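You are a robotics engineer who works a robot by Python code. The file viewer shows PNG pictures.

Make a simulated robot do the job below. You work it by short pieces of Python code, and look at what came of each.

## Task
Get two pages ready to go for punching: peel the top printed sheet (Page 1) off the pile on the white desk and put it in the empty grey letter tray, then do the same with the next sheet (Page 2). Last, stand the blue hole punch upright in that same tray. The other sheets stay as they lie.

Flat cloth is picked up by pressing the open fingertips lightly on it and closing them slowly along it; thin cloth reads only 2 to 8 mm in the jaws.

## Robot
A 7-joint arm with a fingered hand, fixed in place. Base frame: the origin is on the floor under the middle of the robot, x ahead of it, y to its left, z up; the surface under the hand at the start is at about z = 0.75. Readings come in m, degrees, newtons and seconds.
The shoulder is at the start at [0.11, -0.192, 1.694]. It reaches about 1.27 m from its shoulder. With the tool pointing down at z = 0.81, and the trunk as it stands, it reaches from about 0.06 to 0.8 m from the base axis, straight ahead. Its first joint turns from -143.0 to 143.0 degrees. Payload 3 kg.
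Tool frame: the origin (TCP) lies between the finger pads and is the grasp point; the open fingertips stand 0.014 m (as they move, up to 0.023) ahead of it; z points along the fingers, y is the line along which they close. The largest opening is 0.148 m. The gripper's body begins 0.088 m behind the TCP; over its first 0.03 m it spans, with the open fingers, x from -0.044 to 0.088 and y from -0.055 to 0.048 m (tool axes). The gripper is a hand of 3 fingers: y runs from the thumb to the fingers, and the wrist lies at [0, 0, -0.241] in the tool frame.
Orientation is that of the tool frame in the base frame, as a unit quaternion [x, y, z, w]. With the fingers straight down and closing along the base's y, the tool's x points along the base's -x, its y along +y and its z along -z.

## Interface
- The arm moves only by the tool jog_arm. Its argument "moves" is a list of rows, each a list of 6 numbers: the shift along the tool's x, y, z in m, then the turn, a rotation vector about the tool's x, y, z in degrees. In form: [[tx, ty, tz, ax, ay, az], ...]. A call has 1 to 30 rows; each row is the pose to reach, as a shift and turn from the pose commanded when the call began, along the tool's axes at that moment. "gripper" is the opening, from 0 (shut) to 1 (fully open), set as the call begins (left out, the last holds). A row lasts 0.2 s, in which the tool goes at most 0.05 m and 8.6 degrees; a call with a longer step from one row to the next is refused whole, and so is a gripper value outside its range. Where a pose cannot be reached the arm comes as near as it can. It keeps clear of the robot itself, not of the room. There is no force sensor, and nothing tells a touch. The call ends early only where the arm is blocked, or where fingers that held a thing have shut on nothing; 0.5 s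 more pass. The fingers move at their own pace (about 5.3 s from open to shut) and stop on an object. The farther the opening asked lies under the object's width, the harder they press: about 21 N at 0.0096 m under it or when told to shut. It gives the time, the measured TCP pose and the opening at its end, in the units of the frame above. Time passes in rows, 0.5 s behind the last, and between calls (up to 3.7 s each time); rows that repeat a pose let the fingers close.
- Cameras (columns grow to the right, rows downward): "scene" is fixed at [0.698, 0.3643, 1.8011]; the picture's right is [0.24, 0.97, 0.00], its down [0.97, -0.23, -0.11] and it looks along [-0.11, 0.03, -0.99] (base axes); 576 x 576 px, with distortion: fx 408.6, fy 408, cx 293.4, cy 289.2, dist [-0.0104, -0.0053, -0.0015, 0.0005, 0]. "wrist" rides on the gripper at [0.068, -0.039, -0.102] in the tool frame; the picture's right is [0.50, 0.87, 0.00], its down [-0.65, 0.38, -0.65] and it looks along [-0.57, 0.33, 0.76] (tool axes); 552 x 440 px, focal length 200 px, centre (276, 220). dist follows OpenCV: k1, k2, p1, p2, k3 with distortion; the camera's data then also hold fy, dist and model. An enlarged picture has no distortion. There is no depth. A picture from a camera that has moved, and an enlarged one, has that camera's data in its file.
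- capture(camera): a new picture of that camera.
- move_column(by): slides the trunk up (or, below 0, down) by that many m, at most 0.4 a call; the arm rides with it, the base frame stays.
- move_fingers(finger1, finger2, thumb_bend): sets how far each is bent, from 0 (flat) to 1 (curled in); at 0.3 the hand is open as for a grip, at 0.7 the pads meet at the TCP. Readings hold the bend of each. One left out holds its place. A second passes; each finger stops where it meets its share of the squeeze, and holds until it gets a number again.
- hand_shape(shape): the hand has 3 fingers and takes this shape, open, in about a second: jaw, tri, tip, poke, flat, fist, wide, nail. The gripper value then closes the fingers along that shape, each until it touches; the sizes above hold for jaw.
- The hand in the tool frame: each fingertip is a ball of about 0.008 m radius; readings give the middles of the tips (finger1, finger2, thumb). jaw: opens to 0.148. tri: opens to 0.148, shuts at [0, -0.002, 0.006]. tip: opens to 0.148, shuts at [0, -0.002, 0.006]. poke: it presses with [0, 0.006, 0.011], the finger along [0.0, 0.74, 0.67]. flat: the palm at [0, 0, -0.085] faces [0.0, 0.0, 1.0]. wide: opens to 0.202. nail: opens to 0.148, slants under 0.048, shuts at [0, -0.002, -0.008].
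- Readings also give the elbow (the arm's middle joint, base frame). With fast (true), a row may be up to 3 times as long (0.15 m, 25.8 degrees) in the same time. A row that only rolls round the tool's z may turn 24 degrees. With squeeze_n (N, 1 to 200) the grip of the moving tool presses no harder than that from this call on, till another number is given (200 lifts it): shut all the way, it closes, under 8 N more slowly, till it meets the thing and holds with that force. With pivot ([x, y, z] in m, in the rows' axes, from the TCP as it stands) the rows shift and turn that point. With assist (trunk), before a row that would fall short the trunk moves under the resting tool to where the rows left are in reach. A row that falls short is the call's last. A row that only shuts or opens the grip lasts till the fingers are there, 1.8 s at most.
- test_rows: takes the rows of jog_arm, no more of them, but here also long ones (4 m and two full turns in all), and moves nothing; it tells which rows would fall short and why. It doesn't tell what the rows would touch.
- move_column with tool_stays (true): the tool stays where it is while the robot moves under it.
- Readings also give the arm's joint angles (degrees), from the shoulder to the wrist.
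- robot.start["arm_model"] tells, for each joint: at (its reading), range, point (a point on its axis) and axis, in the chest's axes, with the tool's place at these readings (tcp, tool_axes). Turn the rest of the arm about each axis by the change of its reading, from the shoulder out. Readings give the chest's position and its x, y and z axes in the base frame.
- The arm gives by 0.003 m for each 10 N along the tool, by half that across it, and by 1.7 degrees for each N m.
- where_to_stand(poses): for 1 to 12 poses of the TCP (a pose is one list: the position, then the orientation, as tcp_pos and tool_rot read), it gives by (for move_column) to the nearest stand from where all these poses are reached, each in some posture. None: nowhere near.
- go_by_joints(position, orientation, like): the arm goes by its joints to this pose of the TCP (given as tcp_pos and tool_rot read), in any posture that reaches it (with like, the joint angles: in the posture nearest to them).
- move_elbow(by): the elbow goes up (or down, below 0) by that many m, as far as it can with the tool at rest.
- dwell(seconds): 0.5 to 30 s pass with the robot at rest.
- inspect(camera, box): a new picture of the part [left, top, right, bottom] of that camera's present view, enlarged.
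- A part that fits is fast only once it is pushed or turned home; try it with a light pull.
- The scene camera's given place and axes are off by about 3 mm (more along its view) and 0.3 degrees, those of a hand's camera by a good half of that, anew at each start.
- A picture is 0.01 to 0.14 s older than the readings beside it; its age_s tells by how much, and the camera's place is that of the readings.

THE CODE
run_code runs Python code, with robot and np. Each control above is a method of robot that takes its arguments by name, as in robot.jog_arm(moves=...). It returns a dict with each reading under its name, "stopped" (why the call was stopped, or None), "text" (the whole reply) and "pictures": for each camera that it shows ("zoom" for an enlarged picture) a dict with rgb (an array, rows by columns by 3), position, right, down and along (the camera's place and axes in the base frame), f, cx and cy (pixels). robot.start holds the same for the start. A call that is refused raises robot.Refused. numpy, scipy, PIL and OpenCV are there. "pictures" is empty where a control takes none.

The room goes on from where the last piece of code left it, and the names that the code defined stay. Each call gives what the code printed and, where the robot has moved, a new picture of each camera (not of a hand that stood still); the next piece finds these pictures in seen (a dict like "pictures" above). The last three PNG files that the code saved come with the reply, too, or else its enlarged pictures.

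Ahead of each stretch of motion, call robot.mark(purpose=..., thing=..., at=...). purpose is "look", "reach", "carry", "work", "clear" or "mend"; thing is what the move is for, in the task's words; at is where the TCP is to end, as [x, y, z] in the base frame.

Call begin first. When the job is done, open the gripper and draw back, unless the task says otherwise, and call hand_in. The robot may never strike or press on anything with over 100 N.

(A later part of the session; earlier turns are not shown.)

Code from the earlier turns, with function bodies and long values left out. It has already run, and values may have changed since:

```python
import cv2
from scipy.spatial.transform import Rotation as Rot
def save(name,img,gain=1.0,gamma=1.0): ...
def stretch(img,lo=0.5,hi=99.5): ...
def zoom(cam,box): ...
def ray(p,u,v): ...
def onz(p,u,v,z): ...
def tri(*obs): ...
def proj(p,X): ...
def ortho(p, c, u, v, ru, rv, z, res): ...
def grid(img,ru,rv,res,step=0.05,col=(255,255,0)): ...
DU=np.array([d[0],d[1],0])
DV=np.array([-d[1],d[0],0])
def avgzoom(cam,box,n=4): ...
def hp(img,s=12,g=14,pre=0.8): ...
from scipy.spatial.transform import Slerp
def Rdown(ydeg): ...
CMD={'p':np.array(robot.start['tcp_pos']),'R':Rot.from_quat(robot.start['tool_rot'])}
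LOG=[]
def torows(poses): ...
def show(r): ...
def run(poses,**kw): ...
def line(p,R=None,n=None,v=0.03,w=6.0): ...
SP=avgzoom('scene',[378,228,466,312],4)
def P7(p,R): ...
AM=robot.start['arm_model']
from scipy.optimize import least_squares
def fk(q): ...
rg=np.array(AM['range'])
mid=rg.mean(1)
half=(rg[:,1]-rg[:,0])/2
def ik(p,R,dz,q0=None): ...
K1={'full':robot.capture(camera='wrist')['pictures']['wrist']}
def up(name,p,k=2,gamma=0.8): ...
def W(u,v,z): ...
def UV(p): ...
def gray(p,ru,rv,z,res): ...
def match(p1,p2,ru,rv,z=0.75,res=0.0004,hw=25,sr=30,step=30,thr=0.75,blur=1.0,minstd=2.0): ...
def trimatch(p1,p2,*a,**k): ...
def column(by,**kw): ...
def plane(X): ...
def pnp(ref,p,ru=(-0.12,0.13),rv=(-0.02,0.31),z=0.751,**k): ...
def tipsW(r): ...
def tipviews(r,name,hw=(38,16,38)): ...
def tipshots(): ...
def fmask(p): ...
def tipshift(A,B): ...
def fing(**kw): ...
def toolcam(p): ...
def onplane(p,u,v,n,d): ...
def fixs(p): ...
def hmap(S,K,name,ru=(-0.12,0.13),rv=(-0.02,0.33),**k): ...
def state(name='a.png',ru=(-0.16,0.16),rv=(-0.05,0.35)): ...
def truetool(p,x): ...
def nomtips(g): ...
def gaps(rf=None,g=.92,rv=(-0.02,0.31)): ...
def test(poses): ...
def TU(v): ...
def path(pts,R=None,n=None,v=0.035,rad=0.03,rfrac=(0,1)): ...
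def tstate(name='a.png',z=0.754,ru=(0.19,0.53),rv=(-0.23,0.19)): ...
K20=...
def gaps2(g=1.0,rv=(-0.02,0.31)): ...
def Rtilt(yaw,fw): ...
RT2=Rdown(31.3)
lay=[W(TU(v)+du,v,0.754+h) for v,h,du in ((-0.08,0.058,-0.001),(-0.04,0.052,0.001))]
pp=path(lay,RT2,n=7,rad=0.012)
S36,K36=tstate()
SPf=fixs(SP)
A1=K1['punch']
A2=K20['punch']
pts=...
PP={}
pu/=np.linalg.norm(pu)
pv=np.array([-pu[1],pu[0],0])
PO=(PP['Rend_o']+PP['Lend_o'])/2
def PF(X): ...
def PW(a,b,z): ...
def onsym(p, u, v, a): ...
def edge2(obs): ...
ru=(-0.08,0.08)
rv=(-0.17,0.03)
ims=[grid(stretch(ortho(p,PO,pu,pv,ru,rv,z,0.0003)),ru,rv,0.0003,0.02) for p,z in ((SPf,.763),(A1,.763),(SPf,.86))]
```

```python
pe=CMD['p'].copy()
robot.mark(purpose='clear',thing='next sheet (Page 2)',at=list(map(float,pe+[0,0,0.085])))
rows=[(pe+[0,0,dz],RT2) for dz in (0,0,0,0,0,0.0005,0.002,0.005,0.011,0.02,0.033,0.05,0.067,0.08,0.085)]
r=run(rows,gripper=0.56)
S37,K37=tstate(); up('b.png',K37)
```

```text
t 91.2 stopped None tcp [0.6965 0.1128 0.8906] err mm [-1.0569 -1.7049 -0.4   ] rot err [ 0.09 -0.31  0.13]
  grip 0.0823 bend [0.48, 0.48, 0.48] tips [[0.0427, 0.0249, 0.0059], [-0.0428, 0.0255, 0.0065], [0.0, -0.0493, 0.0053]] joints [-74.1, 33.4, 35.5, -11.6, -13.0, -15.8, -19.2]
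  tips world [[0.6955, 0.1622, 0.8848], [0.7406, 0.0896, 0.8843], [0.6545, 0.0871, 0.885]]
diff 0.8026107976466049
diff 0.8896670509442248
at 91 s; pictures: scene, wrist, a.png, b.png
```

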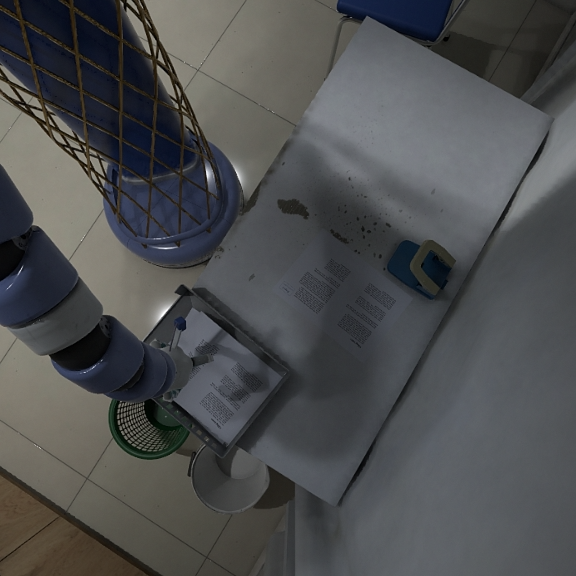

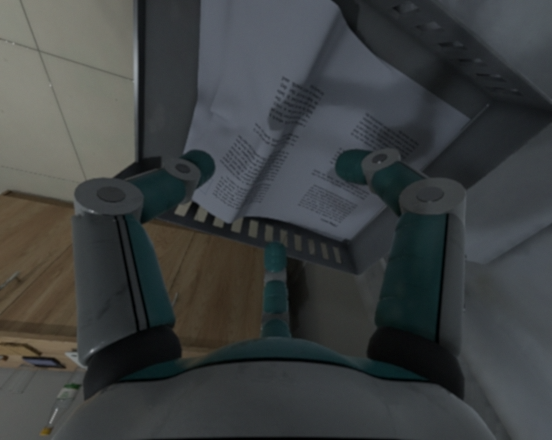

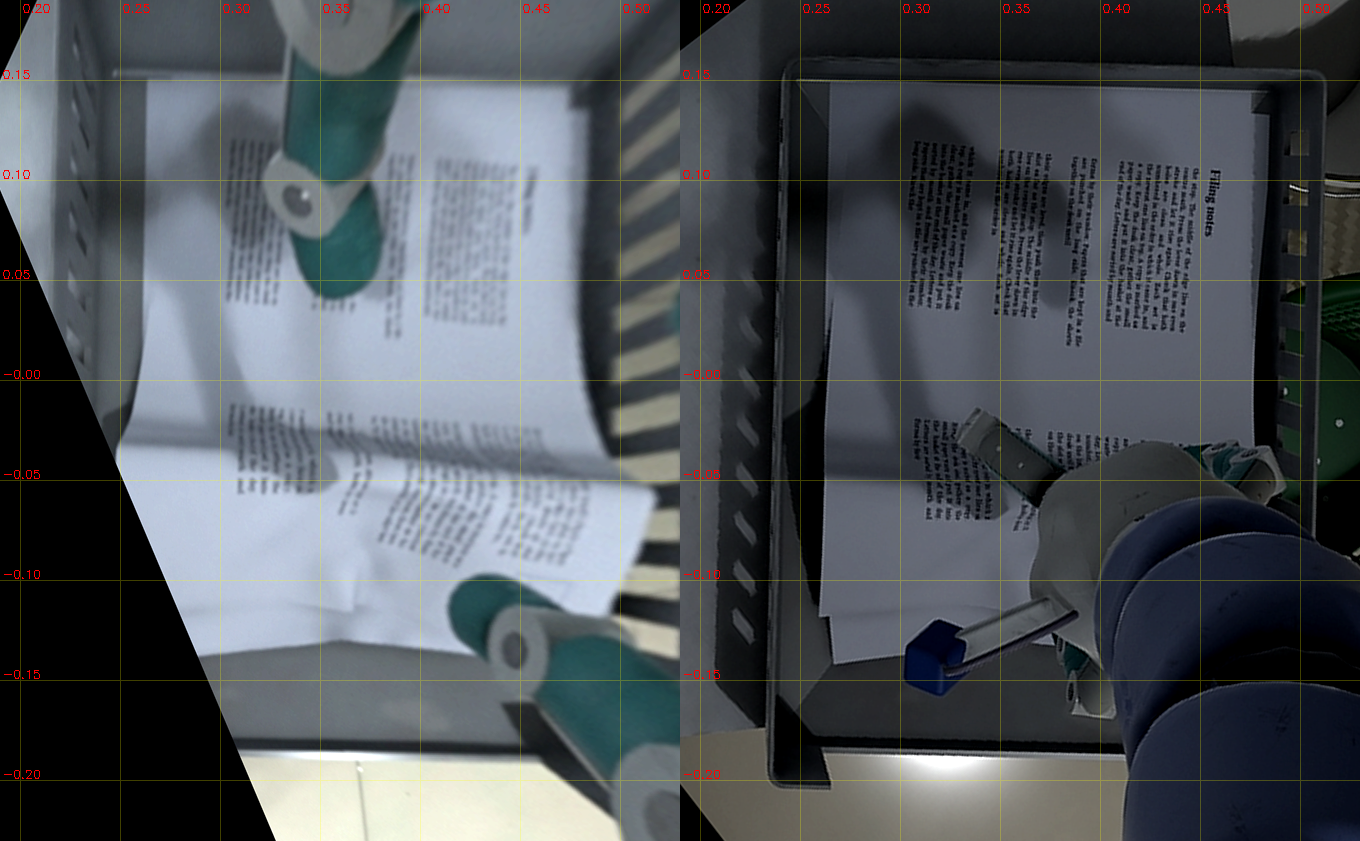

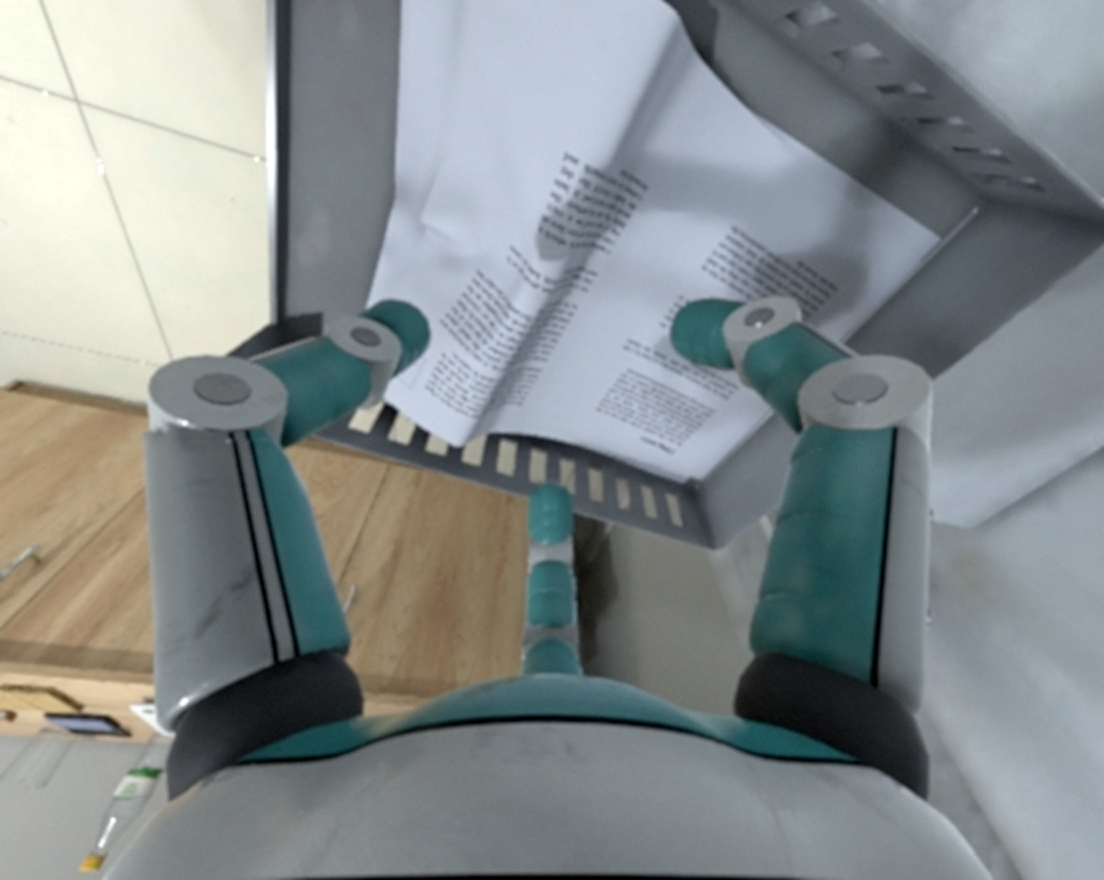

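```python
def ikall(p,R,dz,n=14):
    rng=np.random.default_rng(0); out=[]
    for i in range(n):
        q0=np.array([rng.uniform(-90,-20),rng.uniform(10,35),rng.uniform(-30,30),rng.uniform(-15,25),rng.uniform(-150,150),rng.uniform(-35,35),rng.uniform(-160,160)])
        q,e=ik(p,R,dz,q0)
        if e<1 and not any(np.abs(q-o).max()<8 for o in out): out.append(q)
    return [o.round(0).tolist() for o in out]
yawP=np.degrees(np.arctan2(pv[1],pv[0]))
RP=Rtilt(yawP,70); bar=PW(0,-0.089,0.8576)
GP=bar-RP.apply([0,-0.004,0.002]); PRE=GP-RP.apply([0,0,0.07])
print(GP,PRE)
for dz in (-0.27,-0.33):
    print(dz,'grasp',ikall(GP,RP,dz)); print('   pre',ikall(PRE,RP,dz))
    print('   tray crosswise',ikall(W(0.335,-0.06,0.865),Rtilt(37.1-90,70),dz))
for dz in (-0.09,0.0): print(dz,'tray lengthwise',ikall(W(0.36,-0.07,0.865),Rtilt(37.1,70),dz))
```

```text
[0.5775 0.6971 0.862 ] [0.5295 0.6521 0.886 ]
-0.27 grasp [[-59.0, 24.0, -3.0, -1.0, 87.0, 7.0, -81.0], [-69.0, 22.0, -4.0, 6.0, -60.0, -13.0, 63.0]]
   pre [[-36.0, 22.0, -19.0, 0.0, 86.0, 10.0, -90.0], [-115.0, 23.0, 25.0, -1.0, -65.0, -6.0, 87.0], [-96.0, 30.0, 21.0, -9.0, 32.0, 6.0, -28.0], [-60.0, 18.0, -13.0, 14.0, -55.0, -17.0, 40.0]]
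   tray crosswise [[0.0, 23.0, -29.0, -7.0, 104.0, 34.0, -43.0], [-82.0, 31.0, 31.0, -17.0, 83.0, 22.0, -26.0], [-18.0, 13.0, -19.0, 13.0, 82.0, 32.0, -94.0], [-36.0, 14.0, -18.0, 15.0, -101.0, -37.0, 80.0], [-114.0, 7.0, 36.0, 10.0, -5.0, -39.0, 101.0]]
-0.33 grasp [[-49.0, 25.0, -10.0, -1.0, 94.0, 8.0, -90.0], [-62.0, 22.0, -9.0, 9.0, -52.0, -16.0, 47.0]]
   pre [[-32.0, 23.0, -22.0, 1.0, 95.0, 11.0, -100.0], [-119.0, 27.0, 28.0, -3.0, -71.0, -5.0, 86.0], [-96.0, 33.0, 23.0, -11.0, 30.0, 7.0, -32.0], [-59.0, 19.0, -14.0, 15.0, -51.0, -19.0, 31.0]]
   tray crosswise [[-18.0, 14.0, -20.0, 15.0, 79.0, 32.0, -104.0], [-85.0, 34.0, 35.0, -17.0, 75.0, 24.0, -30.0], [-37.0, 15.0, -18.0, 17.0, -105.0, -37.0, 70.0]]
-0.09 tray lengthwise [[32.0, 19.0, -30.0, -13.0, -2.0, 15.0, -29.0], [-2.0, 2.0, -17.0, 16.0, -143.0, 7.0, 101.0], [-92.0, 16.0, 30.0, -14.0, -12.0, 21.0, 40.0], [1.0, 1.0, -12.0, 23.0, 31.0, -16.0, -60.0], [-50.0, 0.0, 14.0, 25.0, -2.0, -11.0, 32.0]]
0.0 tray lengthwise [[31.0, 14.0, -24.0, -8.0, -20.0, 12.0, -27.0], [-53.0, 1.0, 10.0, 11.0, -163.0, -6.0, -172.0], [-30.0, 3.0, 6.0, 20.0, 38.0, -7.0, -29.0], [-85.0, 13.0, 23.0, -10.0, -0.0, 19.0, 37.0], [-132.0, -2.0, 17.0, -12.0, -134.0, -18.0, -113.0], [-50.0, 1.0, 10.0, 20.0, -11.0, -6.0, 32.0]]
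at 91 s; pictures: none, as the robot has not moved
```

```python
for up_,back in ((0.19,0.0),(0.12,0.03),(0.06,0.08),(0.03,0.13)):
    tgt=PRE+[0,0,up_]-pv*back
    pp=path([tgt],RP,v=0.045); print(up_,back,len(pp),tgt); t=test(pp)
    q=np.array(r['joint angles'])
    for p_,R_ in pp: q,e=ik(p_,R_,-0.09,q)
    print('   mine',q.round(0),round(e,1))
```

```text
0.19 0.0 18 [0.5295 0.6521 1.076 ]
would fall short: row 4, 5, 6, 7, 8, 9, 10, 11, 12, 13, 14, 15, 16, 17, 18 (row 4: joint 2, 3, 4 at its end (1 is at the shoulder); short by 0.026 m and 3.0 degrees; another posture of the arm reaches the last pose; with assist the robot looks for a place from which the rows are in reach)
fingertips at the last pose, as now bent (base frame): [[0.51, 0.691, 1.099], [0.569, 0.628, 1.099], [0.522, 0.643, 1.029]]
   mine [-116.   24.   26.   -2.  -66.   -6.   87.] 0.0
0.12 0.03 17 [0.5076 0.6315 1.006 ]
would fall short: row 4, 5, 6, 7, 8, 9, 10, 11, 12, 13, 14, 15, 16, 17 (row 4: joint 2, 3, 4 at its end (1 is at the shoulder); short by 0.031 m and 4.0 degrees; another posture of the arm reaches the last pose; with assist the robot looks for a place from which the rows are in reach)
fingertips at the last pose, as now bent (base frame): [[0.489, 0.671, 1.029], [0.547, 0.608, 1.029], [0.5, 0.623, 0.959]]
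   mine [-96.  28.  20.  -9.  31.   8. -21.] 0.0
0.06 0.08 16 [0.4711 0.5973 0.946 ]
would fall short: row 4, 5, 6, 7, 8, 9, 10, 11, 12, 13, 14, 15, 16 (row 4: joint 2, 3, 4 at its end (1 is at the shoulder); short by 0.043 m and 6.0 degrees; another posture of the arm reaches the last pose; with assist the robot looks for a place from which the rows are in reach)
fingertips at the last pose, as now bent (base frame): [[0.452, 0.637, 0.969], [0.511, 0.575, 0.968], [0.464, 0.589, 0.899]]
   mine [-98.  26.  19. -10.  29.  10. -13.] 0.0
0.03 0.13 16 [0.4347 0.5631 0.916 ]
would fall short: row 3, 4, 5, 6, 7, 8, 9, 10, 11, 12, 13, 14, 15, 16 (row 3: joint 2, 3, 4 at its end (1 is at the shoulder); short by 0.005 m and 1.0 degrees; another posture of the arm reaches the last pose; with assist the robot looks for a place from which the rows are in reach)
fingertips at the last pose, as now bent (base frame): [[0.416, 0.603, 0.938], [0.475, 0.541, 0.938], [0.427, 0.555, 0.868]]
   mine [-101.   26.   19.  -12.   28.   12.   -8.] 0.0
at 91 s; pictures: scene, wrist
```

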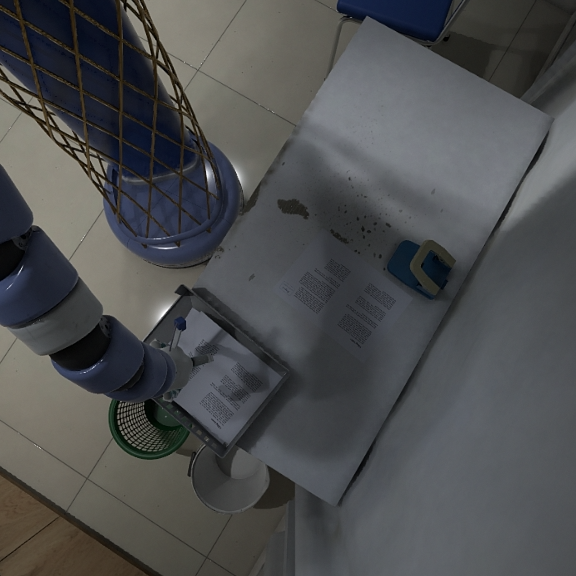

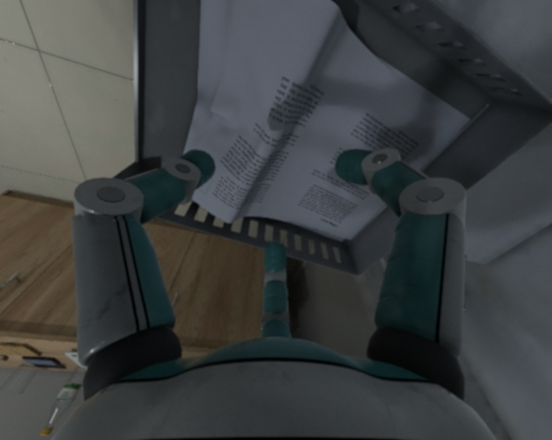

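```python
for up_,back,f0 in ((0.19,0.0,0.3),(0.17,0.01,0.3),(0.12,0.03,0.3),(0.06,0.07,0.35),(0.19,0.0,0.45)):
    tgt=PRE+[0,0,up_]-pv*back
    pp=path([tgt],RP,v=0.045,rfrac=(f0,1)); print(up_,back,f0,len(pp),tgt); t=test(pp)
    q=np.array(r['joint angles'])
    for p_,R_ in pp: q,e=ik(p_,R_,-0.09,q)
    print('   mine',q.round(0),round(e,1))
```

```text
0.19 0.0 0.3 18 [0.5295 0.6521 1.076 ]
would fall short: row 8, 9, 10, 11, 12, 13, 14, 15, 16, 17, 18 (row 8: joint 2, 3 at its end (1 is at the shoulder); short by 0.009 m and 2.0 degrees; another posture of the arm reaches the last pose; with assist the robot looks for a place from which the rows are in reach)
fingertips at the last pose, as now bent (base frame): [[0.51, 0.691, 1.099], [0.569, 0.628, 1.099], [0.522, 0.643, 1.029]]
   mine [-116.   24.   26.   -2.  -66.   -6.   87.] 0.0
0.17 0.01 0.3 18 [0.5222 0.6452 1.056 ]
would fall short: row 8, 9, 10, 11, 12, 13, 14, 15, 16, 17, 18 (row 8: joint 2, 3 at its end (1 is at the shoulder); short by 0.006 m and 1.0 degrees; another posture of the arm reaches the last pose; with assist the robot looks for a place from which the rows are in reach)
fingertips at the last pose, as now bent (base frame): [[0.503, 0.684, 1.079], [0.562, 0.621, 1.079], [0.514, 0.636, 1.009]]
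   mine [-117.   23.   26.   -1.  -65.   -6.   90.] 0.0
0.12 0.03 0.3 18 [0.5076 0.6315 1.006 ]
would fall short: row 9, 10, 11, 12, 13, 14, 15, 16, 17, 18 (row 9: joint 2, 3 at its end (1 is at the shoulder); short by 0.029 m and 6.0 degrees; another posture of the arm reaches the last pose; with assist the robot looks for a place from which the rows are in reach)
fingertips at the last pose, as now bent (base frame): [[0.489, 0.671, 1.029], [0.547, 0.608, 1.029], [0.5, 0.623, 0.959]]
   mine [-118.   20.   25.   -0.  -62.   -7.   93.] 0.0
0.06 0.07 0.35 19 [0.4784 0.6042 0.946 ]
would fall short: row 11, 12, 13, 14, 15, 16, 17, 18, 19 (row 11: joint 2, 3, 4 at its end (1 is at the shoulder); short by 0.034 m and 7.0 degrees; another posture of the arm reaches the last pose; with assist the robot looks for a place from which the rows are in reach)
fingertips at the last pose, as now bent (base frame): [[0.46, 0.644, 0.969], [0.519, 0.581, 0.968], [0.471, 0.596, 0.899]]
   mine [-123.   16.   24.    2.  -53.   -8.   96.] 0.0
0.19 0.0 0.45 23 [0.5295 0.6521 1.076 ]
would fall short: row 14, 15, 16, 17, 18, 19, 20, 21 (row 14: joint 2, 3 at its end (1 is at the shoulder); short by 0.01 m and 3.0 degrees; another posture of the arm reaches the last pose; with assist the robot looks for a place from which the rows are in reach)
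fingertips at the last pose, as now bent (base frame): [[0.51, 0.691, 1.099], [0.569, 0.628, 1.099], [0.522, 0.643, 1.029]]
   mine [-116.   24.   26.   -2.  -66.   -6.   87.] 0.0
at 91 s; pictures: scene, wrist
```

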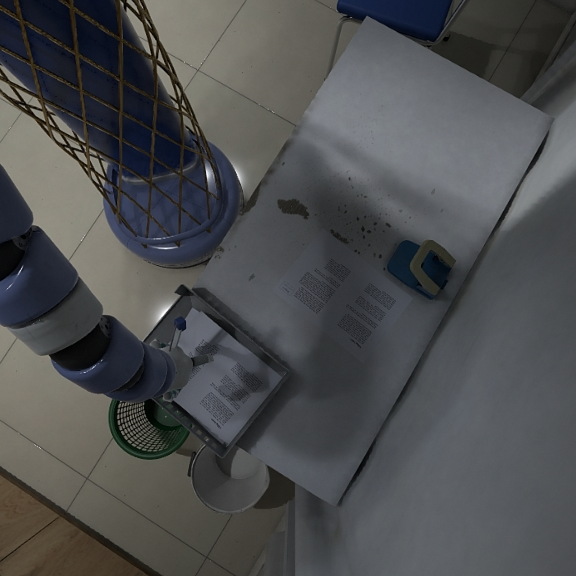

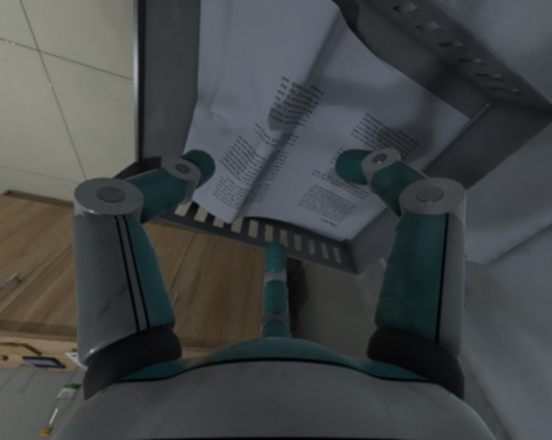

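```python
q0=np.array(r['joint angles']); ch=np.array(r['chest position']); dz0=ch[2]-1.6091; print(dz0)
T1=PRE+[0,0,0.18]
for like in ([-96,30,21,-9,32,6,-28],[-36,22,-19,0,86,10,-90]):
    q1,e=ik(T1,RP,dz0,np.array(like,float)); print(q1.round(0),e)
    for s in np.linspace(0,1,7):
        p_,R_,pts_=fk(q0+s*(q1-q0)); P=p_+ch; print('   ',P.round(3),'desk v',round(P@DV,3),'wrist z',round(pts_[5][2]+ch[2],3))
RC2=Rtilt(37.1-90,70); PT=W(0.335,-0.06,0.866)
for dz in (-0.27,-0.2):
  for qs in ([-75,27,9,-4,70,6,-62],[-49,25,-10,-1,94,8,-90]):
    q=np.array(qs,float); sl=Slerp([0,1],Rot.concatenate([RP,RC2])); out=[]
    for s in np.linspace(0,1,13):
        q,e=ik((GP+[0,0,0.1])*(1-s)+s*(PT+[0,0,0.1]),sl(s),dz,q); out.append(round(e))
    print(dz,q.round(0),out); q,e=ik(PT,RC2,dz,q); print('   down',q.round(0),round(e))
```

```text
-0.08879999999999999
[-96.  30.  21.  -9.  32.   6. -28.] 0.0010449659861921112
    [0.666 0.106 0.922] desk v 0.542 wrist z 1.163
    [0.69  0.209 0.929] desk v 0.632 wrist z 1.163
    [0.695 0.315 0.946] desk v 0.711 wrist z 1.162
    [0.68  0.416 0.971] desk v 0.773 wrist z 1.16
    [0.646 0.509 1.001] desk v 0.816 wrist z 1.157
    [0.595 0.589 1.033] desk v 0.837 wrist z 1.153
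    [0.53  0.652 1.066] desk v 0.836 wrist z 1.148
[-37.  22. -19.   0.  86.  10. -89.] 0.00028961918918670137
    [0.666 0.106 0.922] desk v 0.542 wrist z 1.163
    [0.774 0.233 0.94 ] desk v 0.709 wrist z 1.165
    [0.819 0.372 0.962] desk v 0.839 wrist z 1.148
    [0.799 0.499 0.983] desk v 0.916 wrist z 1.122
    [0.731 0.592 1.006] desk v 0.934 wrist z 1.102
    [0.636 0.642 1.033] desk v 0.903 wrist z 1.107
    [0.53  0.652 1.066] desk v 0.836 wrist z 1.148
-0.27 [-84.  36.  36. -17.  73.  26. -33.] [0, 0, 0, 0, 0, 0, 0, 0, 0, 0, 0, 3, 6]
   down [-82.  31.  31. -17.  83.  22. -26.] 0
-0.27 [ -19.   15.  -21.   16.   78.   33. -111.] [0, 0, 0, 0, 0, 0, 0, 0, 0, 0, 0, 0, 0]
   down [-18.  13. -19.  13.  82.  32. -95.] 0
-0.2 [-83.  33.  33. -17.  79.  23. -28.] [0, 0, 0, 0, 0, 0, 0, 0, 0, 0, 0, 0, 0]
   down [-84.  27.  28. -15.  94.  20. -28.] 0
-0.2 [ -18.   13.  -19.   14.   80.   32. -100.] [0, 0, 0, 0, 0, 0, 0, 0, 0, 0, 0, 0, 0]
   down [-19.  13. -16.  10.  86.  31. -82.] 0
at 91 s; pictures: none, as the robot has not moved
```

```python
print('grasp',robot.where_to_stand(poses=[P7(PRE,RP),P7(GP,RP)])['text'])
print('grasp+',robot.where_to_stand(poses=[P7(PRE,RP),P7(GP+pv*0.01+[0,0,0.02],RP)])['text'])
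print('T1',robot.where_to_stand(poses=[P7(T1,RP)])['text'])
print('cross',robot.where_to_stand(poses=[P7(PT,RC2),P7(PT+[0,0,0.1],RC2)])['text'])
print('all',robot.where_to_stand(poses=[P7(GP,RP),P7(PT,RC2),P7(PT+[0,0,0.1],RC2)])['text'])
RL=Rtilt(37.1,70); PL=W(0.36,-0.07,0.865)
print('length',robot.where_to_stand(poses=[P7(PL,RL),P7(PL+[0,0,0.1],RL)])['text'])
```

```text
grasp by: -0.5
grasp+ by: -0.5
T1 by: -0.1
cross by: -0.2
all by: -0.5
length by: 0.0
at 91 s; pictures: scene, wrist
```

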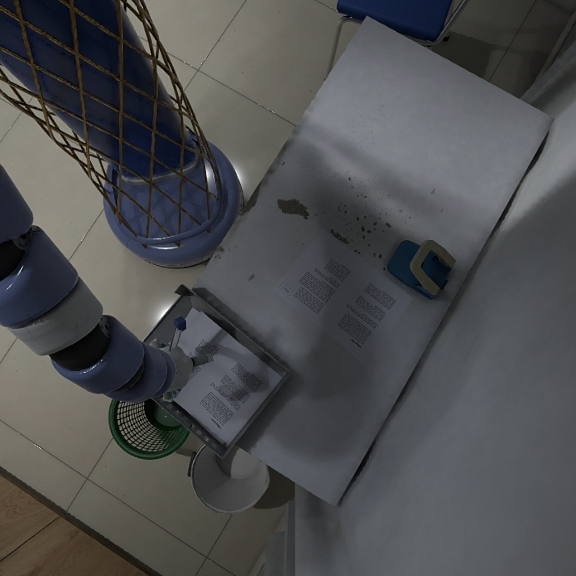

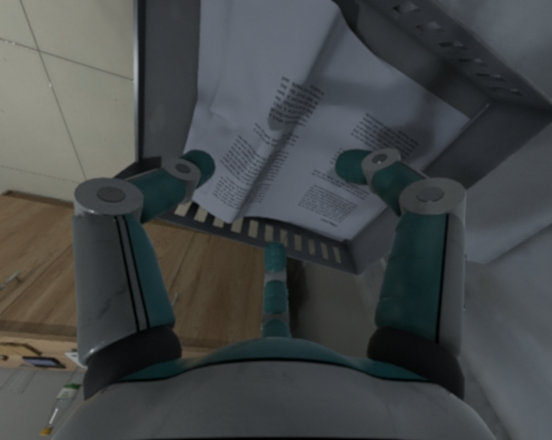

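```python
def Rx(a): c,s=np.cos(a),np.sin(a); return np.array([[1,0,0],[0,c,-s],[0,s,c]])
def Ry(a): c,s=np.cos(a),np.sin(a); return np.array([[c,0,s],[0,1,0],[-s,0,c]])
def Rz_(a): c,s=np.cos(a),np.sin(a); return np.array([[c,-s,0],[s,c,0],[0,0,1]])
def fk2(q,L):
    q=np.radians(q); p=np.array([0.1073,-0.1928,0.0852]); R=np.diag([1.,-1,-1])@Rz_(q[0]); pts=[]
    seq=[(L[0],Ry(q[1])),(L[1],Ry(q[1])),(L[1],Ry(q[1])),(L[2],Rx(-q[2])),(L[3],Rx(-q[2])),(L[4],Ry(q[3])),(L[5],Ry(q[3])),(L[5],Ry(q[3])),(L[5],Ry(q[3])@Rz_(q[4])),(L[6],Ry(q[5])),(L[7],Ry(q[5])),(L[7],Ry(q[5])@Rz_(q[6]+L[9]))]
    for l,M in seq: p=p+R[:,2]*l; pts.append(p); R=R@M
    return p+R[:,2]*L[8],R,np.array(pts)
data=[(np.array(l[3]['joint angles']),np.array(l[3]['chest axes'])@(np.array(l[3]['tcp_pos'])-np.array(l[3]['chest position'])),Rot.from_quat(l[3]['tool_rot'])) for l in LOG]
def res(L):
    o=[]
    for q,p,R in data:
        pp,RR,_=fk2(q,L); o+=list((pp-p)*1000)+list(np.degrees(Rot.from_matrix(RR@R.as_matrix().T).as_rotvec()))
    pp,RR,pts=fk2(np.array(AM['at']),L); P=np.array(AM['point'])
    for i,sl in ((1,slice(0,3)),(2,slice(3,5)),(3,slice(5,9)),(5,slice(9,12))): o+=list(0.0*(pts[sl].mean(0)-P[i])*1000)
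    return np.r_[o,(L[:8]-np.array([0.15,0.05,0.07,0.07,0.07,0.07,0.12,0.05]))*3]
best=min((least_squares(res,np.array([0.15,0.05,0.07,0.07,0.07,0.07,0.12,0.05,0.22,a])) for a in (-1.57,1.57)),key=lambda s:s.cost)
LM=best.x; print(LM,np.abs(best.fun).max(),best.fun.std())
pp,RR,pts=fk2(np.array(AM['at']),LM); print(pp,AM['tcp']); print(pts); print(np.array(AM['point']))
```

```text
[ 0.0921  0.0851  0.0662  0.0906  0.0719  0.0818  0.14    0.0839  0.2201
 -1.5705] 5.440469034229678 1.323594182330795
[ 0.6774  0.3287 -0.5867] [0.6761, 0.3276, -0.5857]
[[ 0.1073 -0.1928 -0.0069]
 [ 0.1212 -0.153  -0.0809]
 [ 0.1453 -0.0839 -0.1242]
 [ 0.167  -0.0214 -0.1253]
 [ 0.2237  0.0493 -0.1267]
 [ 0.2848  0.0872 -0.1276]
 [ 0.354   0.13   -0.1363]
 [ 0.4222  0.172  -0.1527]
 [ 0.4888  0.213  -0.1765]
 [ 0.5992  0.2808 -0.2298]
 [ 0.6498  0.3119 -0.289 ]
 [ 0.6773  0.3287 -0.3665]]
[[ 0.1073 -0.1928  0.0852]
 [ 0.1431 -0.0908 -0.1094]
 [ 0.219   0.0463 -0.1117]
 [ 0.4851  0.2106 -0.1598]
 [ 0.5479  0.2492 -0.1899]
 [ 0.6755  0.3274 -0.3451]
 [ 0.6757  0.3275 -0.4051]]
at 91 s; pictures: none, as the robot has not moved
```

```python
def ik(p,R,dz,q0=None):
    ch=np.array(robot.start['chest position'])+[0,0,dz]
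    def f(q):
        pp,RR,_=fk2(q,LM); return np.r_[(pp+ch-p)*1000,np.degrees(Rot.from_matrix(RR@R.as_matrix().T).as_rotvec())*3,0.5*((q-mid)/half)**3]
    s=least_squares(f,np.clip(q0 if q0 is not None else AM['at'],rg[:,0]+.01,rg[:,1]-.01),bounds=(rg[:,0],rg[:,1]),max_nfev=150); return s.x,np.linalg.norm(s.fun[:6])
for fw in (60,65,70,75):
    R_=Rtilt(yawP,fw); G_=bar-R_.apply([0,-0.004,0.002])
    print(fw,[(dz,round(ik(G_,R_,dz,[-65,25,0,0,80,7,-75])[1])) for dz in (-0.3,-0.35,-0.4,-0.45,-0.5,-0.55,-0.6)])
for dz in (-0.5,-0.56):
    print(dz,'grasp',ikall(GP,RP,dz,8)); print('   pre',ikall(PRE,RP,dz,8))
for dz in (-0.3,-0.4,-0.45,-0.56):
    print(dz,'tray crosswise',ikall(PT,RC2,dz,10)); print('    above',ikall(PT+[0,0,0.1],RC2,dz,10))
```

```text
60 [(-0.3, 0), (-0.35, 0), (-0.4, 0), (-0.45, 0), (-0.5, 0), (-0.55, 0), (-0.6, 0)]
65 [(-0.3, 0), (-0.35, 0), (-0.4, 0), (-0.45, 0), (-0.5, 0), (-0.55, 0), (-0.6, 0)]
70 [(-0.3, 0), (-0.35, 0), (-0.4, 0), (-0.45, 0), (-0.5, 0), (-0.55, 0), (-0.6, 0)]
75 [(-0.3, 0), (-0.35, 0), (-0.4, 0), (-0.45, 0), (-0.5, 0), (-0.55, 0), (-0.6, 0)]
-0.5 grasp [[-34.0, 23.0, -25.0, 8.0, 119.0, 17.0, -136.0], [-113.0, 29.0, 30.0, 1.0, -24.0, -8.0, 29.0], [-106.0, 24.0, 26.0, 7.0, -11.0, -13.0, 27.0], [-55.0, 21.0, -11.0, 13.0, -44.0, -18.0, 30.0]]
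   pre [[-44.0, 18.0, -24.0, 16.0, 121.0, 20.0, -158.0], [-71.0, 18.0, -1.0, 20.0, -31.0, -23.0, 22.0], [-63.0, 18.0, -9.0, 19.0, -40.0, -22.0, 20.0]]
-0.56 grasp [[-35.0, 24.0, -25.0, 9.0, 124.0, 19.0, -141.0], [-75.0, 22.0, 4.0, 15.0, -25.0, -20.0, 25.0], [-58.0, 22.0, -9.0, 14.0, -39.0, -20.0, 26.0]]
   pre [[-45.0, 20.0, -25.0, 17.0, 123.0, 22.0, -160.0], [-69.0, 19.0, -4.0, 20.0, -33.0, -24.0, 18.0], [-57.0, 20.0, -15.0, 19.0, -46.0, -23.0, 17.0]]
-0.3 tray crosswise [[-25.0, 37.0, -29.0, -17.0, 147.0, 29.0, -34.0], [-32.0, 12.0, -21.0, 16.0, 72.0, 36.0, -99.0], [-36.0, 12.0, -19.0, 16.0, -105.0, -36.0, 80.0], [-105.0, 33.0, 36.0, -11.0, 97.0, 26.0, -50.0]]
    above [[-35.0, 13.0, -22.0, 18.0, 68.0, 36.0, -111.0], [-38.0, 13.0, -19.0, 19.0, -110.0, -36.0, 67.0]]
-0.4 tray crosswise [[-35.0, 13.0, -22.0, 18.0, 68.0, 36.0, -111.0], [-38.0, 13.0, -19.0, 19.0, -110.0, -36.0, 67.0]]
    above [[-37.0, 16.0, -22.0, 19.0, 64.0, 37.0, -123.0], [-40.0, 16.0, -19.0, 20.0, -113.0, -37.0, 56.0]]
-0.45 tray crosswise [[-39.0, 14.0, -19.0, 19.0, -111.0, -37.0, 62.0], [-36.0, 14.0, -22.0, 19.0, 66.0, 36.0, -117.0]]
    above [[-38.0, 17.0, -21.0, 19.0, 63.0, 37.0, -128.0], [-41.0, 17.0, -18.0, 20.0, -113.0, -38.0, 51.0]]
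-0.56 tray crosswise [[-42.0, 18.0, -18.0, 20.0, -113.0, -38.0, 50.0], [-38.0, 17.0, -21.0, 19.0, 63.0, 37.0, -129.0]]
    above [[-40.0, 21.0, -19.0, 19.0, 64.0, 39.0, -138.0], [-45.0, 21.0, -14.0, 20.0, -112.0, -39.0, 40.0]]
at 91 s; pictures: none, as the robot has not moved
```

```python
for up_ in (0.0,0.05,0.1,0.15,0.2):
    t=robot.test_rows(moves=torows([(GP+[0,0,up_],RP)])); print(up_,t['text'].split('\n')[0])
    print('    mine grasp',ikall(GP,RP,dz0-up_,8)); print('    mine pre',ikall(PRE,RP,dz0-up_,8))
for dz in (-0.05,-0.12,-0.2):
    print(dz,'tray crosswise',ikall(PT,RC2,dz,10)); print('    above',ikall(PT+[0,0,0.1],RC2,dz,10))
    print('    lengthwise',ikall(PL,RL,dz,10)); print('    above',ikall(PL+[0,0,0.1],RL,dz,10))
```

```text
0.0 would fall short: row 1 (row 1: the arm can't take that pose from this posture; short by 0.073 m and 9.0 degrees; the last pose is in reach with the trunk moved by -0.15 m; with assist the robot looks for a place from which the rows are in reach)
    mine grasp []
    mine pre []
0.05 would fall short: row 1 (row 1: the arm can't take that pose from this posture; short by 0.038 m and 4.0 degrees; the last pose is in reach with the trunk moved by -0.1 m; with assist the robot looks for a place from which the rows are in reach)
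    mine grasp []
    mine pre [[-46.0, 19.0, -15.0, 1.0, 72.0, 11.0, -76.0], [-68.0, 17.0, -2.0, 6.0, -79.0, -9.0, 85.0], [-98.0, 21.0, 15.0, -2.0, 77.0, 7.0, -53.0]]
0.1 would fall short: row 1 (row 1: joint 2, 3, 4 at its end (1 is at the shoulder); short by 0.486 m and 58.0 degrees; the last pose is in reach with the trunk moved by -0.05 m; with assist the robot looks for a place from which the rows are in reach)
    mine grasp []
    mine pre [[-39.0, 17.0, -20.0, 5.0, 82.0, 11.0, -98.0], [-62.0, 15.0, -7.0, 10.0, -67.0, -11.0, 64.0], [-60.0, 15.0, -8.0, 10.0, 111.0, 11.0, -116.0]]
0.15 would fall short: row 1 (row 1: joint 2, 3, 4 at its end (1 is at the shoulder); short by 0.513 m and 61.0 degrees; another posture of the arm reaches the last pose; with assist the robot looks for a place from which the rows are in reach)
    mine grasp [[-56.0, 23.0, -9.0, -1.0, 83.0, 10.0, -78.0], [-67.0, 21.0, -1.0, 2.0, -80.0, -9.0, 88.0]]
    mine pre [[-32.0, 16.0, -25.0, 6.0, 86.0, 12.0, -110.0], [-64.0, 15.0, -6.0, 13.0, -54.0, -13.0, 49.0]]
0.2 would fall short: row 1 (row 1: joint 2, 3, 4 at its end (1 is at the shoulder); short by 0.546 m and 63.0 degrees; another posture of the arm reaches the last pose; with assist the robot looks for a place from which the rows are in reach)
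    mine grasp [[-42.0, 23.0, -18.0, 0.0, 90.0, 11.0, -91.0], [-61.0, 20.0, -5.0, 7.0, -62.0, -11.0, 62.0]]
    mine pre [[-29.0, 15.0, -28.0, 8.0, 91.0, 13.0, -121.0], [-123.0, 20.0, 32.0, 1.0, -28.0, -6.0, 59.0], [-65.0, 15.0, -5.0, 15.0, -47.0, -15.0, 40.0], [-57.0, 15.0, -11.0, 14.0, -55.0, -14.0, 40.0]]
-0.05 tray crosswise [[-56.0, 20.0, -1.0, -2.0, 117.0, 31.0, -46.0], [120.0, -18.0, -2.0, -1.0, 120.0, -31.0, 128.0], [-61.0, 18.0, 2.0, -0.0, -60.0, -31.0, 130.0]]
    above [[-25.0, 27.0, -21.0, -11.0, 122.0, 32.0, -32.0], [79.0, -18.0, -25.0, 1.0, 140.0, -29.0, 116.0], [-89.0, 25.0, 20.0, -8.0, 120.0, 26.0, -47.0], [-32.0, 12.0, -17.0, 10.0, 87.0, 35.0, -76.0], [-37.0, 12.0, -14.0, 11.0, -89.0, -35.0, 102.0]]
    lengthwise [[-40.0, -2.0, 13.0, 22.0, -164.0, 4.0, -170.0], [-4.0, -2.0, -10.0, 23.0, -137.0, 12.0, 111.0], [-32.0, -2.0, 8.0, 23.0, 33.0, -5.0, -17.0], [-11.0, -2.0, -6.0, 23.0, 44.0, -10.0, -61.0]]
    above [[-35.0, -3.0, 18.0, 28.0, -164.0, 10.0, -160.0], [-7.0, -3.0, -14.0, 28.0, -155.0, 17.0, 124.0], [-30.0, -3.0, 12.0, 28.0, 21.0, -11.0, 3.0]]
-0.12 tray crosswise [[-31.0, 26.0, -17.0, -10.0, 118.0, 32.0, -32.0], [85.0, -17.0, -21.0, -0.0, 139.0, -30.0, 118.0], [-83.0, 24.0, 16.0, -7.0, 122.0, 27.0, -45.0], [-33.0, 13.0, -15.0, 8.0, 91.0, 35.0, -71.0], [-40.0, 13.0, -11.0, 10.0, -83.0, -35.0, 107.0]]
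    above [[-21.0, 31.0, -27.0, -13.0, 134.0, 31.0, -31.0], [67.0, -19.0, -32.0, 2.0, 141.0, -29.0, 111.0], [-30.0, 11.0, -20.0, 13.0, 78.0, 35.0, -87.0], [-34.0, 12.0, -17.0, 14.0, -98.0, -36.0, 91.0], [-98.0, 28.0, 28.0, -10.0, 112.0, 26.0, -49.0]]
    lengthwise [[-36.0, -3.0, 15.0, 26.0, -164.0, 8.0, -165.0], [-5.0, -3.0, -13.0, 27.0, -151.0, 16.0, 120.0], [-28.0, -2.0, 8.0, 27.0, 26.0, -10.0, -10.0]]
    above [[-32.0, -3.0, 25.0, 31.0, -161.0, 13.0, -147.0], [-13.0, -3.0, -13.0, 32.0, -163.0, 20.0, 137.0], [-27.0, -2.0, 16.0, 31.0, 22.0, -14.0, 11.0]]
-0.2 tray crosswise [[-21.0, 30.0, -26.0, -12.0, 130.0, 32.0, -31.0], [70.0, -19.0, -30.0, 2.0, 141.0, -29.0, 113.0], [-30.0, 12.0, -19.0, 12.0, 80.0, 35.0, -84.0], [-35.0, 12.0, -17.0, 13.0, -96.0, -36.0, 94.0], [-96.0, 27.0, 26.0, -10.0, 115.0, 26.0, -48.0]]
    above [[-25.0, 37.0, -29.0, -17.0, 147.0, 29.0, -34.0], [-32.0, 12.0, -21.0, 16.0, 72.0, 36.0, -99.0], [-36.0, 12.0, -19.0, 16.0, -105.0, -36.0, 80.0], [-105.0, 33.0, 36.0, -11.0, 97.0, 26.0, -50.0]]
    lengthwise [[-34.0, -3.0, 24.0, 30.0, -163.0, 12.0, -147.0], [-11.0, -3.0, -13.0, 31.0, -161.0, 19.0, 133.0], [-28.0, -3.0, 15.0, 30.0, 21.0, -13.0, 11.0]]
    above [[-24.0, -1.0, 27.0, 34.0, -152.0, 17.0, -149.0], [-18.0, -2.0, -5.0, 35.0, -164.0, 23.0, 157.0], [-21.0, -1.0, 16.0, 34.0, 26.0, -19.0, 12.0]]
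at 91 s; pictures: scene, wrist
```

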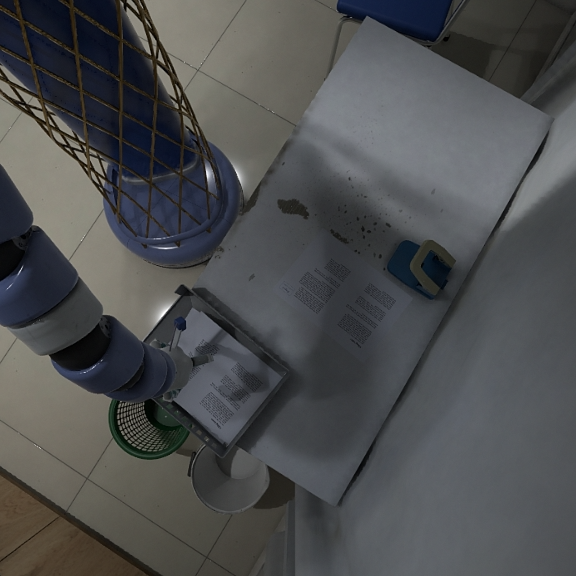

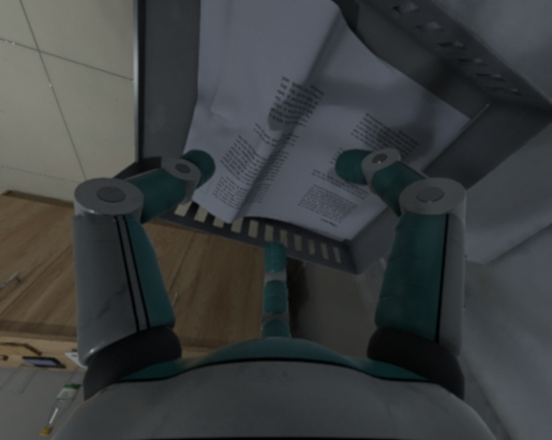

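```python
T1=PRE+[0,0,0.19]
def clearance(q,dz):
    ch_=np.array(robot.start['chest position'])+[0,0,dz]; p_,R_,pts_=fk2(q,LM); P=pts_+ch_
    return (p_+ch_).round(3),[(round(x@DU,2),round(x@DV,2),round(x[2],2)) for x in P[5::2]]
q1,e=ik(T1,RP,dz0,[-65,15,-5,15,-47,-15,40]); print(q1.round(0),e)
for s in np.linspace(0,1,9): P,c=clearance(q0+s*(q1-q0),dz0); print(P,round(P@DV,3),np.array(c).tolist())
print('pre',clearance(q1,dz0-0.19))
print('cross',clearance(np.array([-35,12,-17,13,-96,-36,94.]),-0.2))
print('length',clearance(np.array([-28,-2,8,27,26,-10,-10.]),-0.12))
for nm,Rf,Pf in (('cross',RC2,PT),('length',RL,PL)):
    dz=-0.17; q=np.array([-61,20,-5,7,-62,-11,62.]); sl=Slerp([0,1],Rot.concatenate([RP,Rf])); out=[]
    for s in np.linspace(0,1,13):
        q,e=ik((GP+[0,0,0.11])*(1-s)+s*(Pf+[0,0,0.11]),sl(s),dz,q); out.append(round(e))
    print(nm,q.round(0),out); q,e=ik(Pf,Rf,dz,q); print('   down',q.round(0),round(e))
```

```text
[-58.  15. -11.  14. -56. -14.  42.] 0.00047410459402369843
[0.699 0.114 0.89 ] 0.571 [[0.18, 0.25, 1.44], [0.28, 0.37, 1.4], [0.38, 0.51, 1.26], [0.42, 0.57, 1.11]]
[0.8   0.123 0.927] 0.648 [[0.17, 0.26, 1.41], [0.26, 0.39, 1.38], [0.36, 0.56, 1.27], [0.43, 0.63, 1.14]]
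[0.867 0.181 0.965] 0.736 [[0.17, 0.26, 1.38], [0.23, 0.41, 1.35], [0.32, 0.59, 1.27], [0.39, 0.69, 1.16]]
[0.89  0.273 0.992] 0.818 [[0.16, 0.26, 1.35], [0.2, 0.41, 1.31], [0.26, 0.62, 1.25], [0.33, 0.73, 1.16]]
[0.867 0.382 1.005] 0.88 [[0.15, 0.25, 1.31], [0.17, 0.4, 1.27], [0.18, 0.62, 1.23], [0.24, 0.76, 1.15]]
[0.804 0.487 1.01 ] 0.911 [[0.15, 0.23, 1.28], [0.13, 0.38, 1.23], [0.11, 0.6, 1.2], [0.14, 0.75, 1.14]]
[0.713 0.572 1.018] 0.908 [[0.14, 0.21, 1.25], [0.1, 0.35, 1.19], [0.04, 0.57, 1.17], [0.05, 0.73, 1.13]]
[0.615 0.629 1.039] 0.88 [[0.13, 0.18, 1.22], [0.07, 0.31, 1.16], [-0.01, 0.52, 1.16], [-0.03, 0.68, 1.13]]
[0.529 0.652 1.076] 0.836 [[0.12, 0.14, 1.2], [0.04, 0.27, 1.14], [-0.05, 0.47, 1.16], [-0.09, 0.63, 1.15]]
pre (array([0.529, 0.652, 0.886]), [(np.float64(0.12), np.float64(0.14), np.float64(1.01)), (np.float64(0.04), np.float64(0.27), np.float64(0.95)), (np.float64(-0.05), np.float64(0.47), np.float64(0.97)), (np.float64(-0.09), np.float64(0.63), np.float64(0.96))])
cross (array([0.661, 0.133, 0.874]), [(np.float64(0.18), np.float64(0.13), np.float64(1.07)), (np.float64(0.12), np.float64(0.26), np.float64(1.0)), (np.float64(0.07), np.float64(0.47), np.float64(0.99)), (np.float64(0.17), np.float64(0.59), np.float64(0.95))])
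length (array([0.679, 0.112, 0.89 ]), [(np.float64(0.23), np.float64(-0.1), np.float64(1.09)), (np.float64(0.29), np.float64(-0.02), np.float64(0.96)), (np.float64(0.35), np.float64(0.18), np.float64(0.97)), (np.float64(0.38), np.float64(0.35), np.float64(0.96))])
cross [ -35.   12.  -19.   16. -103.  -36.   83.] [0, 0, 0, 0, 0, 0, 0, 0, 0, 0, 0, 0, 0]
   down [-35.  12. -15.  12. -93. -35.  99.] 0
length [-23.  -2.  16.  33.  25. -18.  12.] [0, 0, 0, 0, 0, 0, 0, 0, 0, 0, 0, 0, 0]
   down [-30.  -3.  15.  29.  20. -11.  10.] 0
at 91 s; pictures: none, as the robot has not moved
```

```python
robot.mark(purpose='reach',thing='blue hole punch',at=list(map(float,GP)))
try:
    r=robot.go_by_joints(position=list(map(float,T1)),orientation=list(map(float,RP.as_quat())),like=[-65,15,-5,15,-47,-15,40])
    CMD['p']=T1.copy(); CMD['R']=RP; LOG.append((CMD['p'].copy(),CMD['R'],{},r)); show(r); print(r['text'])
    T38=avgzoom('scene',[108,275,298,465],3); up('a.png',T38,1.7)
except robot.Refused as e: print('refused',e)
```

```text
t 97.6 stopped None tcp [0.5301 0.6516 1.0758] err mm [ 0.612  -0.4547 -0.1842] rot err [ 0.01 -0.01 -0.23]
  grip 0.0824 bend [0.48, 0.48, 0.48] tips [[0.0427, 0.0249, 0.0059], [-0.0428, 0.0255, 0.0065], [0.0, -0.0493, 0.0053]] joints [-74.0, 13.9, 0.8, 15.7, -40.1, -15.2, 42.8]
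  tips world [[0.5113, 0.6924, 1.0972], [0.5701, 0.6304, 1.0975], [0.5214, 0.6435, 1.0277]]
time_s: 97.6
tcp_pos: [0.5301, 0.6516, 1.0758]
tool_rot: [0.327, 0.751, 0.526, 0.229]
grip_width: 0.0824
shape: jaw
bend: [0.48, 0.48, 0.48]
fingertips: [[0.0427, 0.0249, 0.0059], [-0.0428, 0.0255, 0.0065], [0.0, -0.0493, 0.0053]]
joint angles: [-74.0, 13.9, 0.8, 15.7, -40.1, -15.2, 42.8]
elbow: [0.2427, 0.2263, 1.1269]
trunk travel left (down, up): [-0.724, 0.166]
chest position: [0.001, 0.0013, 1.5223]
chest axes: [[1.0, 0.0, -0.0007], [0.0, 1.0, -0.0006], [0.0007, 0.0006, 1.0]]
diff 0.7989758150077161
at 98 s; pictures: scene, wrist, a.png
```

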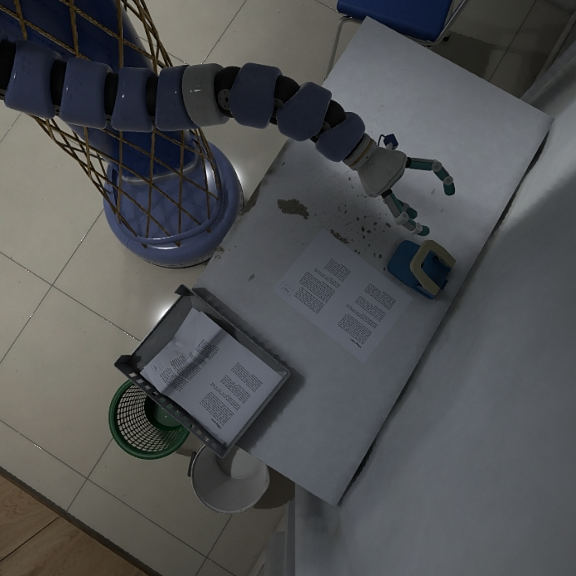

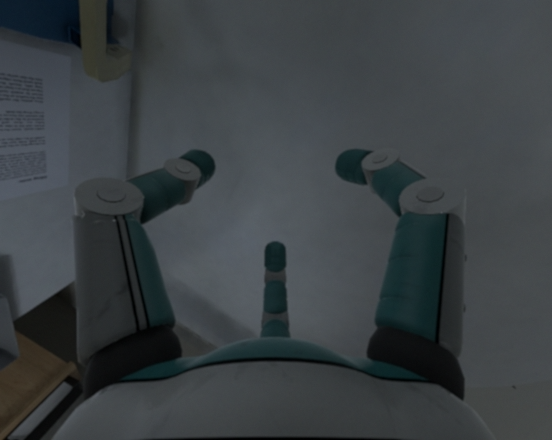

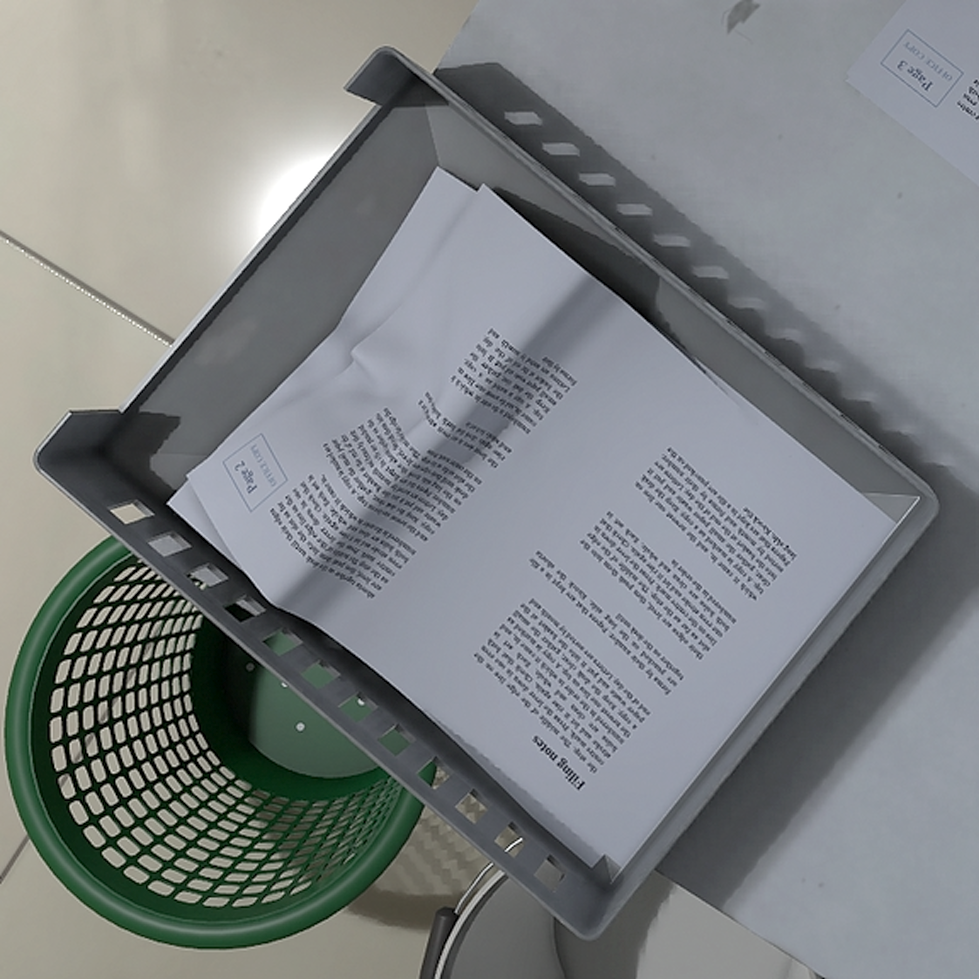

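```python
r=column(-0.19)
zoom('wrist',[0,0,552,440])
K39=avgzoom('wrist',[130,20,420,250],3); S39=avgzoom('scene',[345,195,470,320],3)
def overlay(p,name,k=2):
    im=cv2.resize(stretch(p['rgbf'],0.2,99.8),None,fx=k,fy=k,interpolation=cv2.INTER_CUBIC)
    for b,z in ((-0.0961,0.8681),(-0.1014,0.8597),(-0.0764,0.8556),(-0.0817,0.8472)):
        for a in np.linspace(-0.025,0.025,11):
            x,y=proj(p,PW(a,b,z))[0]*k; cv2.circle(im,(int(x),int(y)),4 if abs(a)<1e-6 else 2,(255,0,0),-1)
    save(name,im,gamma=0.75)
overlay(K39,'a.png'); overlay(fixs(S39),'b.png',1.6)
t=test(line(GP,RP,n=6))
```

```text
t 100.5 stopped None tcp [0.5285 0.6526 0.8862] err mm [-0.988   0.5453  0.2158] rot err [ 0.01 -0.01 -0.23]
  grip 0.0824 bend [0.48, 0.48, 0.48] tips [[0.0427, 0.0249, 0.0059], [-0.0428, 0.0255, 0.0065], [0.0, -0.0493, 0.0053]] joints [-77.7, 13.9, 3.6, 15.7, -37.0, -15.5, 44.1]
  tips world [[0.5097, 0.6934, 0.9076], [0.5685, 0.6314, 0.9079], [0.5198, 0.6445, 0.8381]]
diff 3.7148180171278
diff 0.8050833494084362
every row is in reach
fingertips at the last pose, as now bent (base frame): [[0.558, 0.738, 0.883], [0.617, 0.675, 0.883], [0.569, 0.689, 0.814]]
at 101 s; pictures: scene, wrist, a.png, b.png
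```

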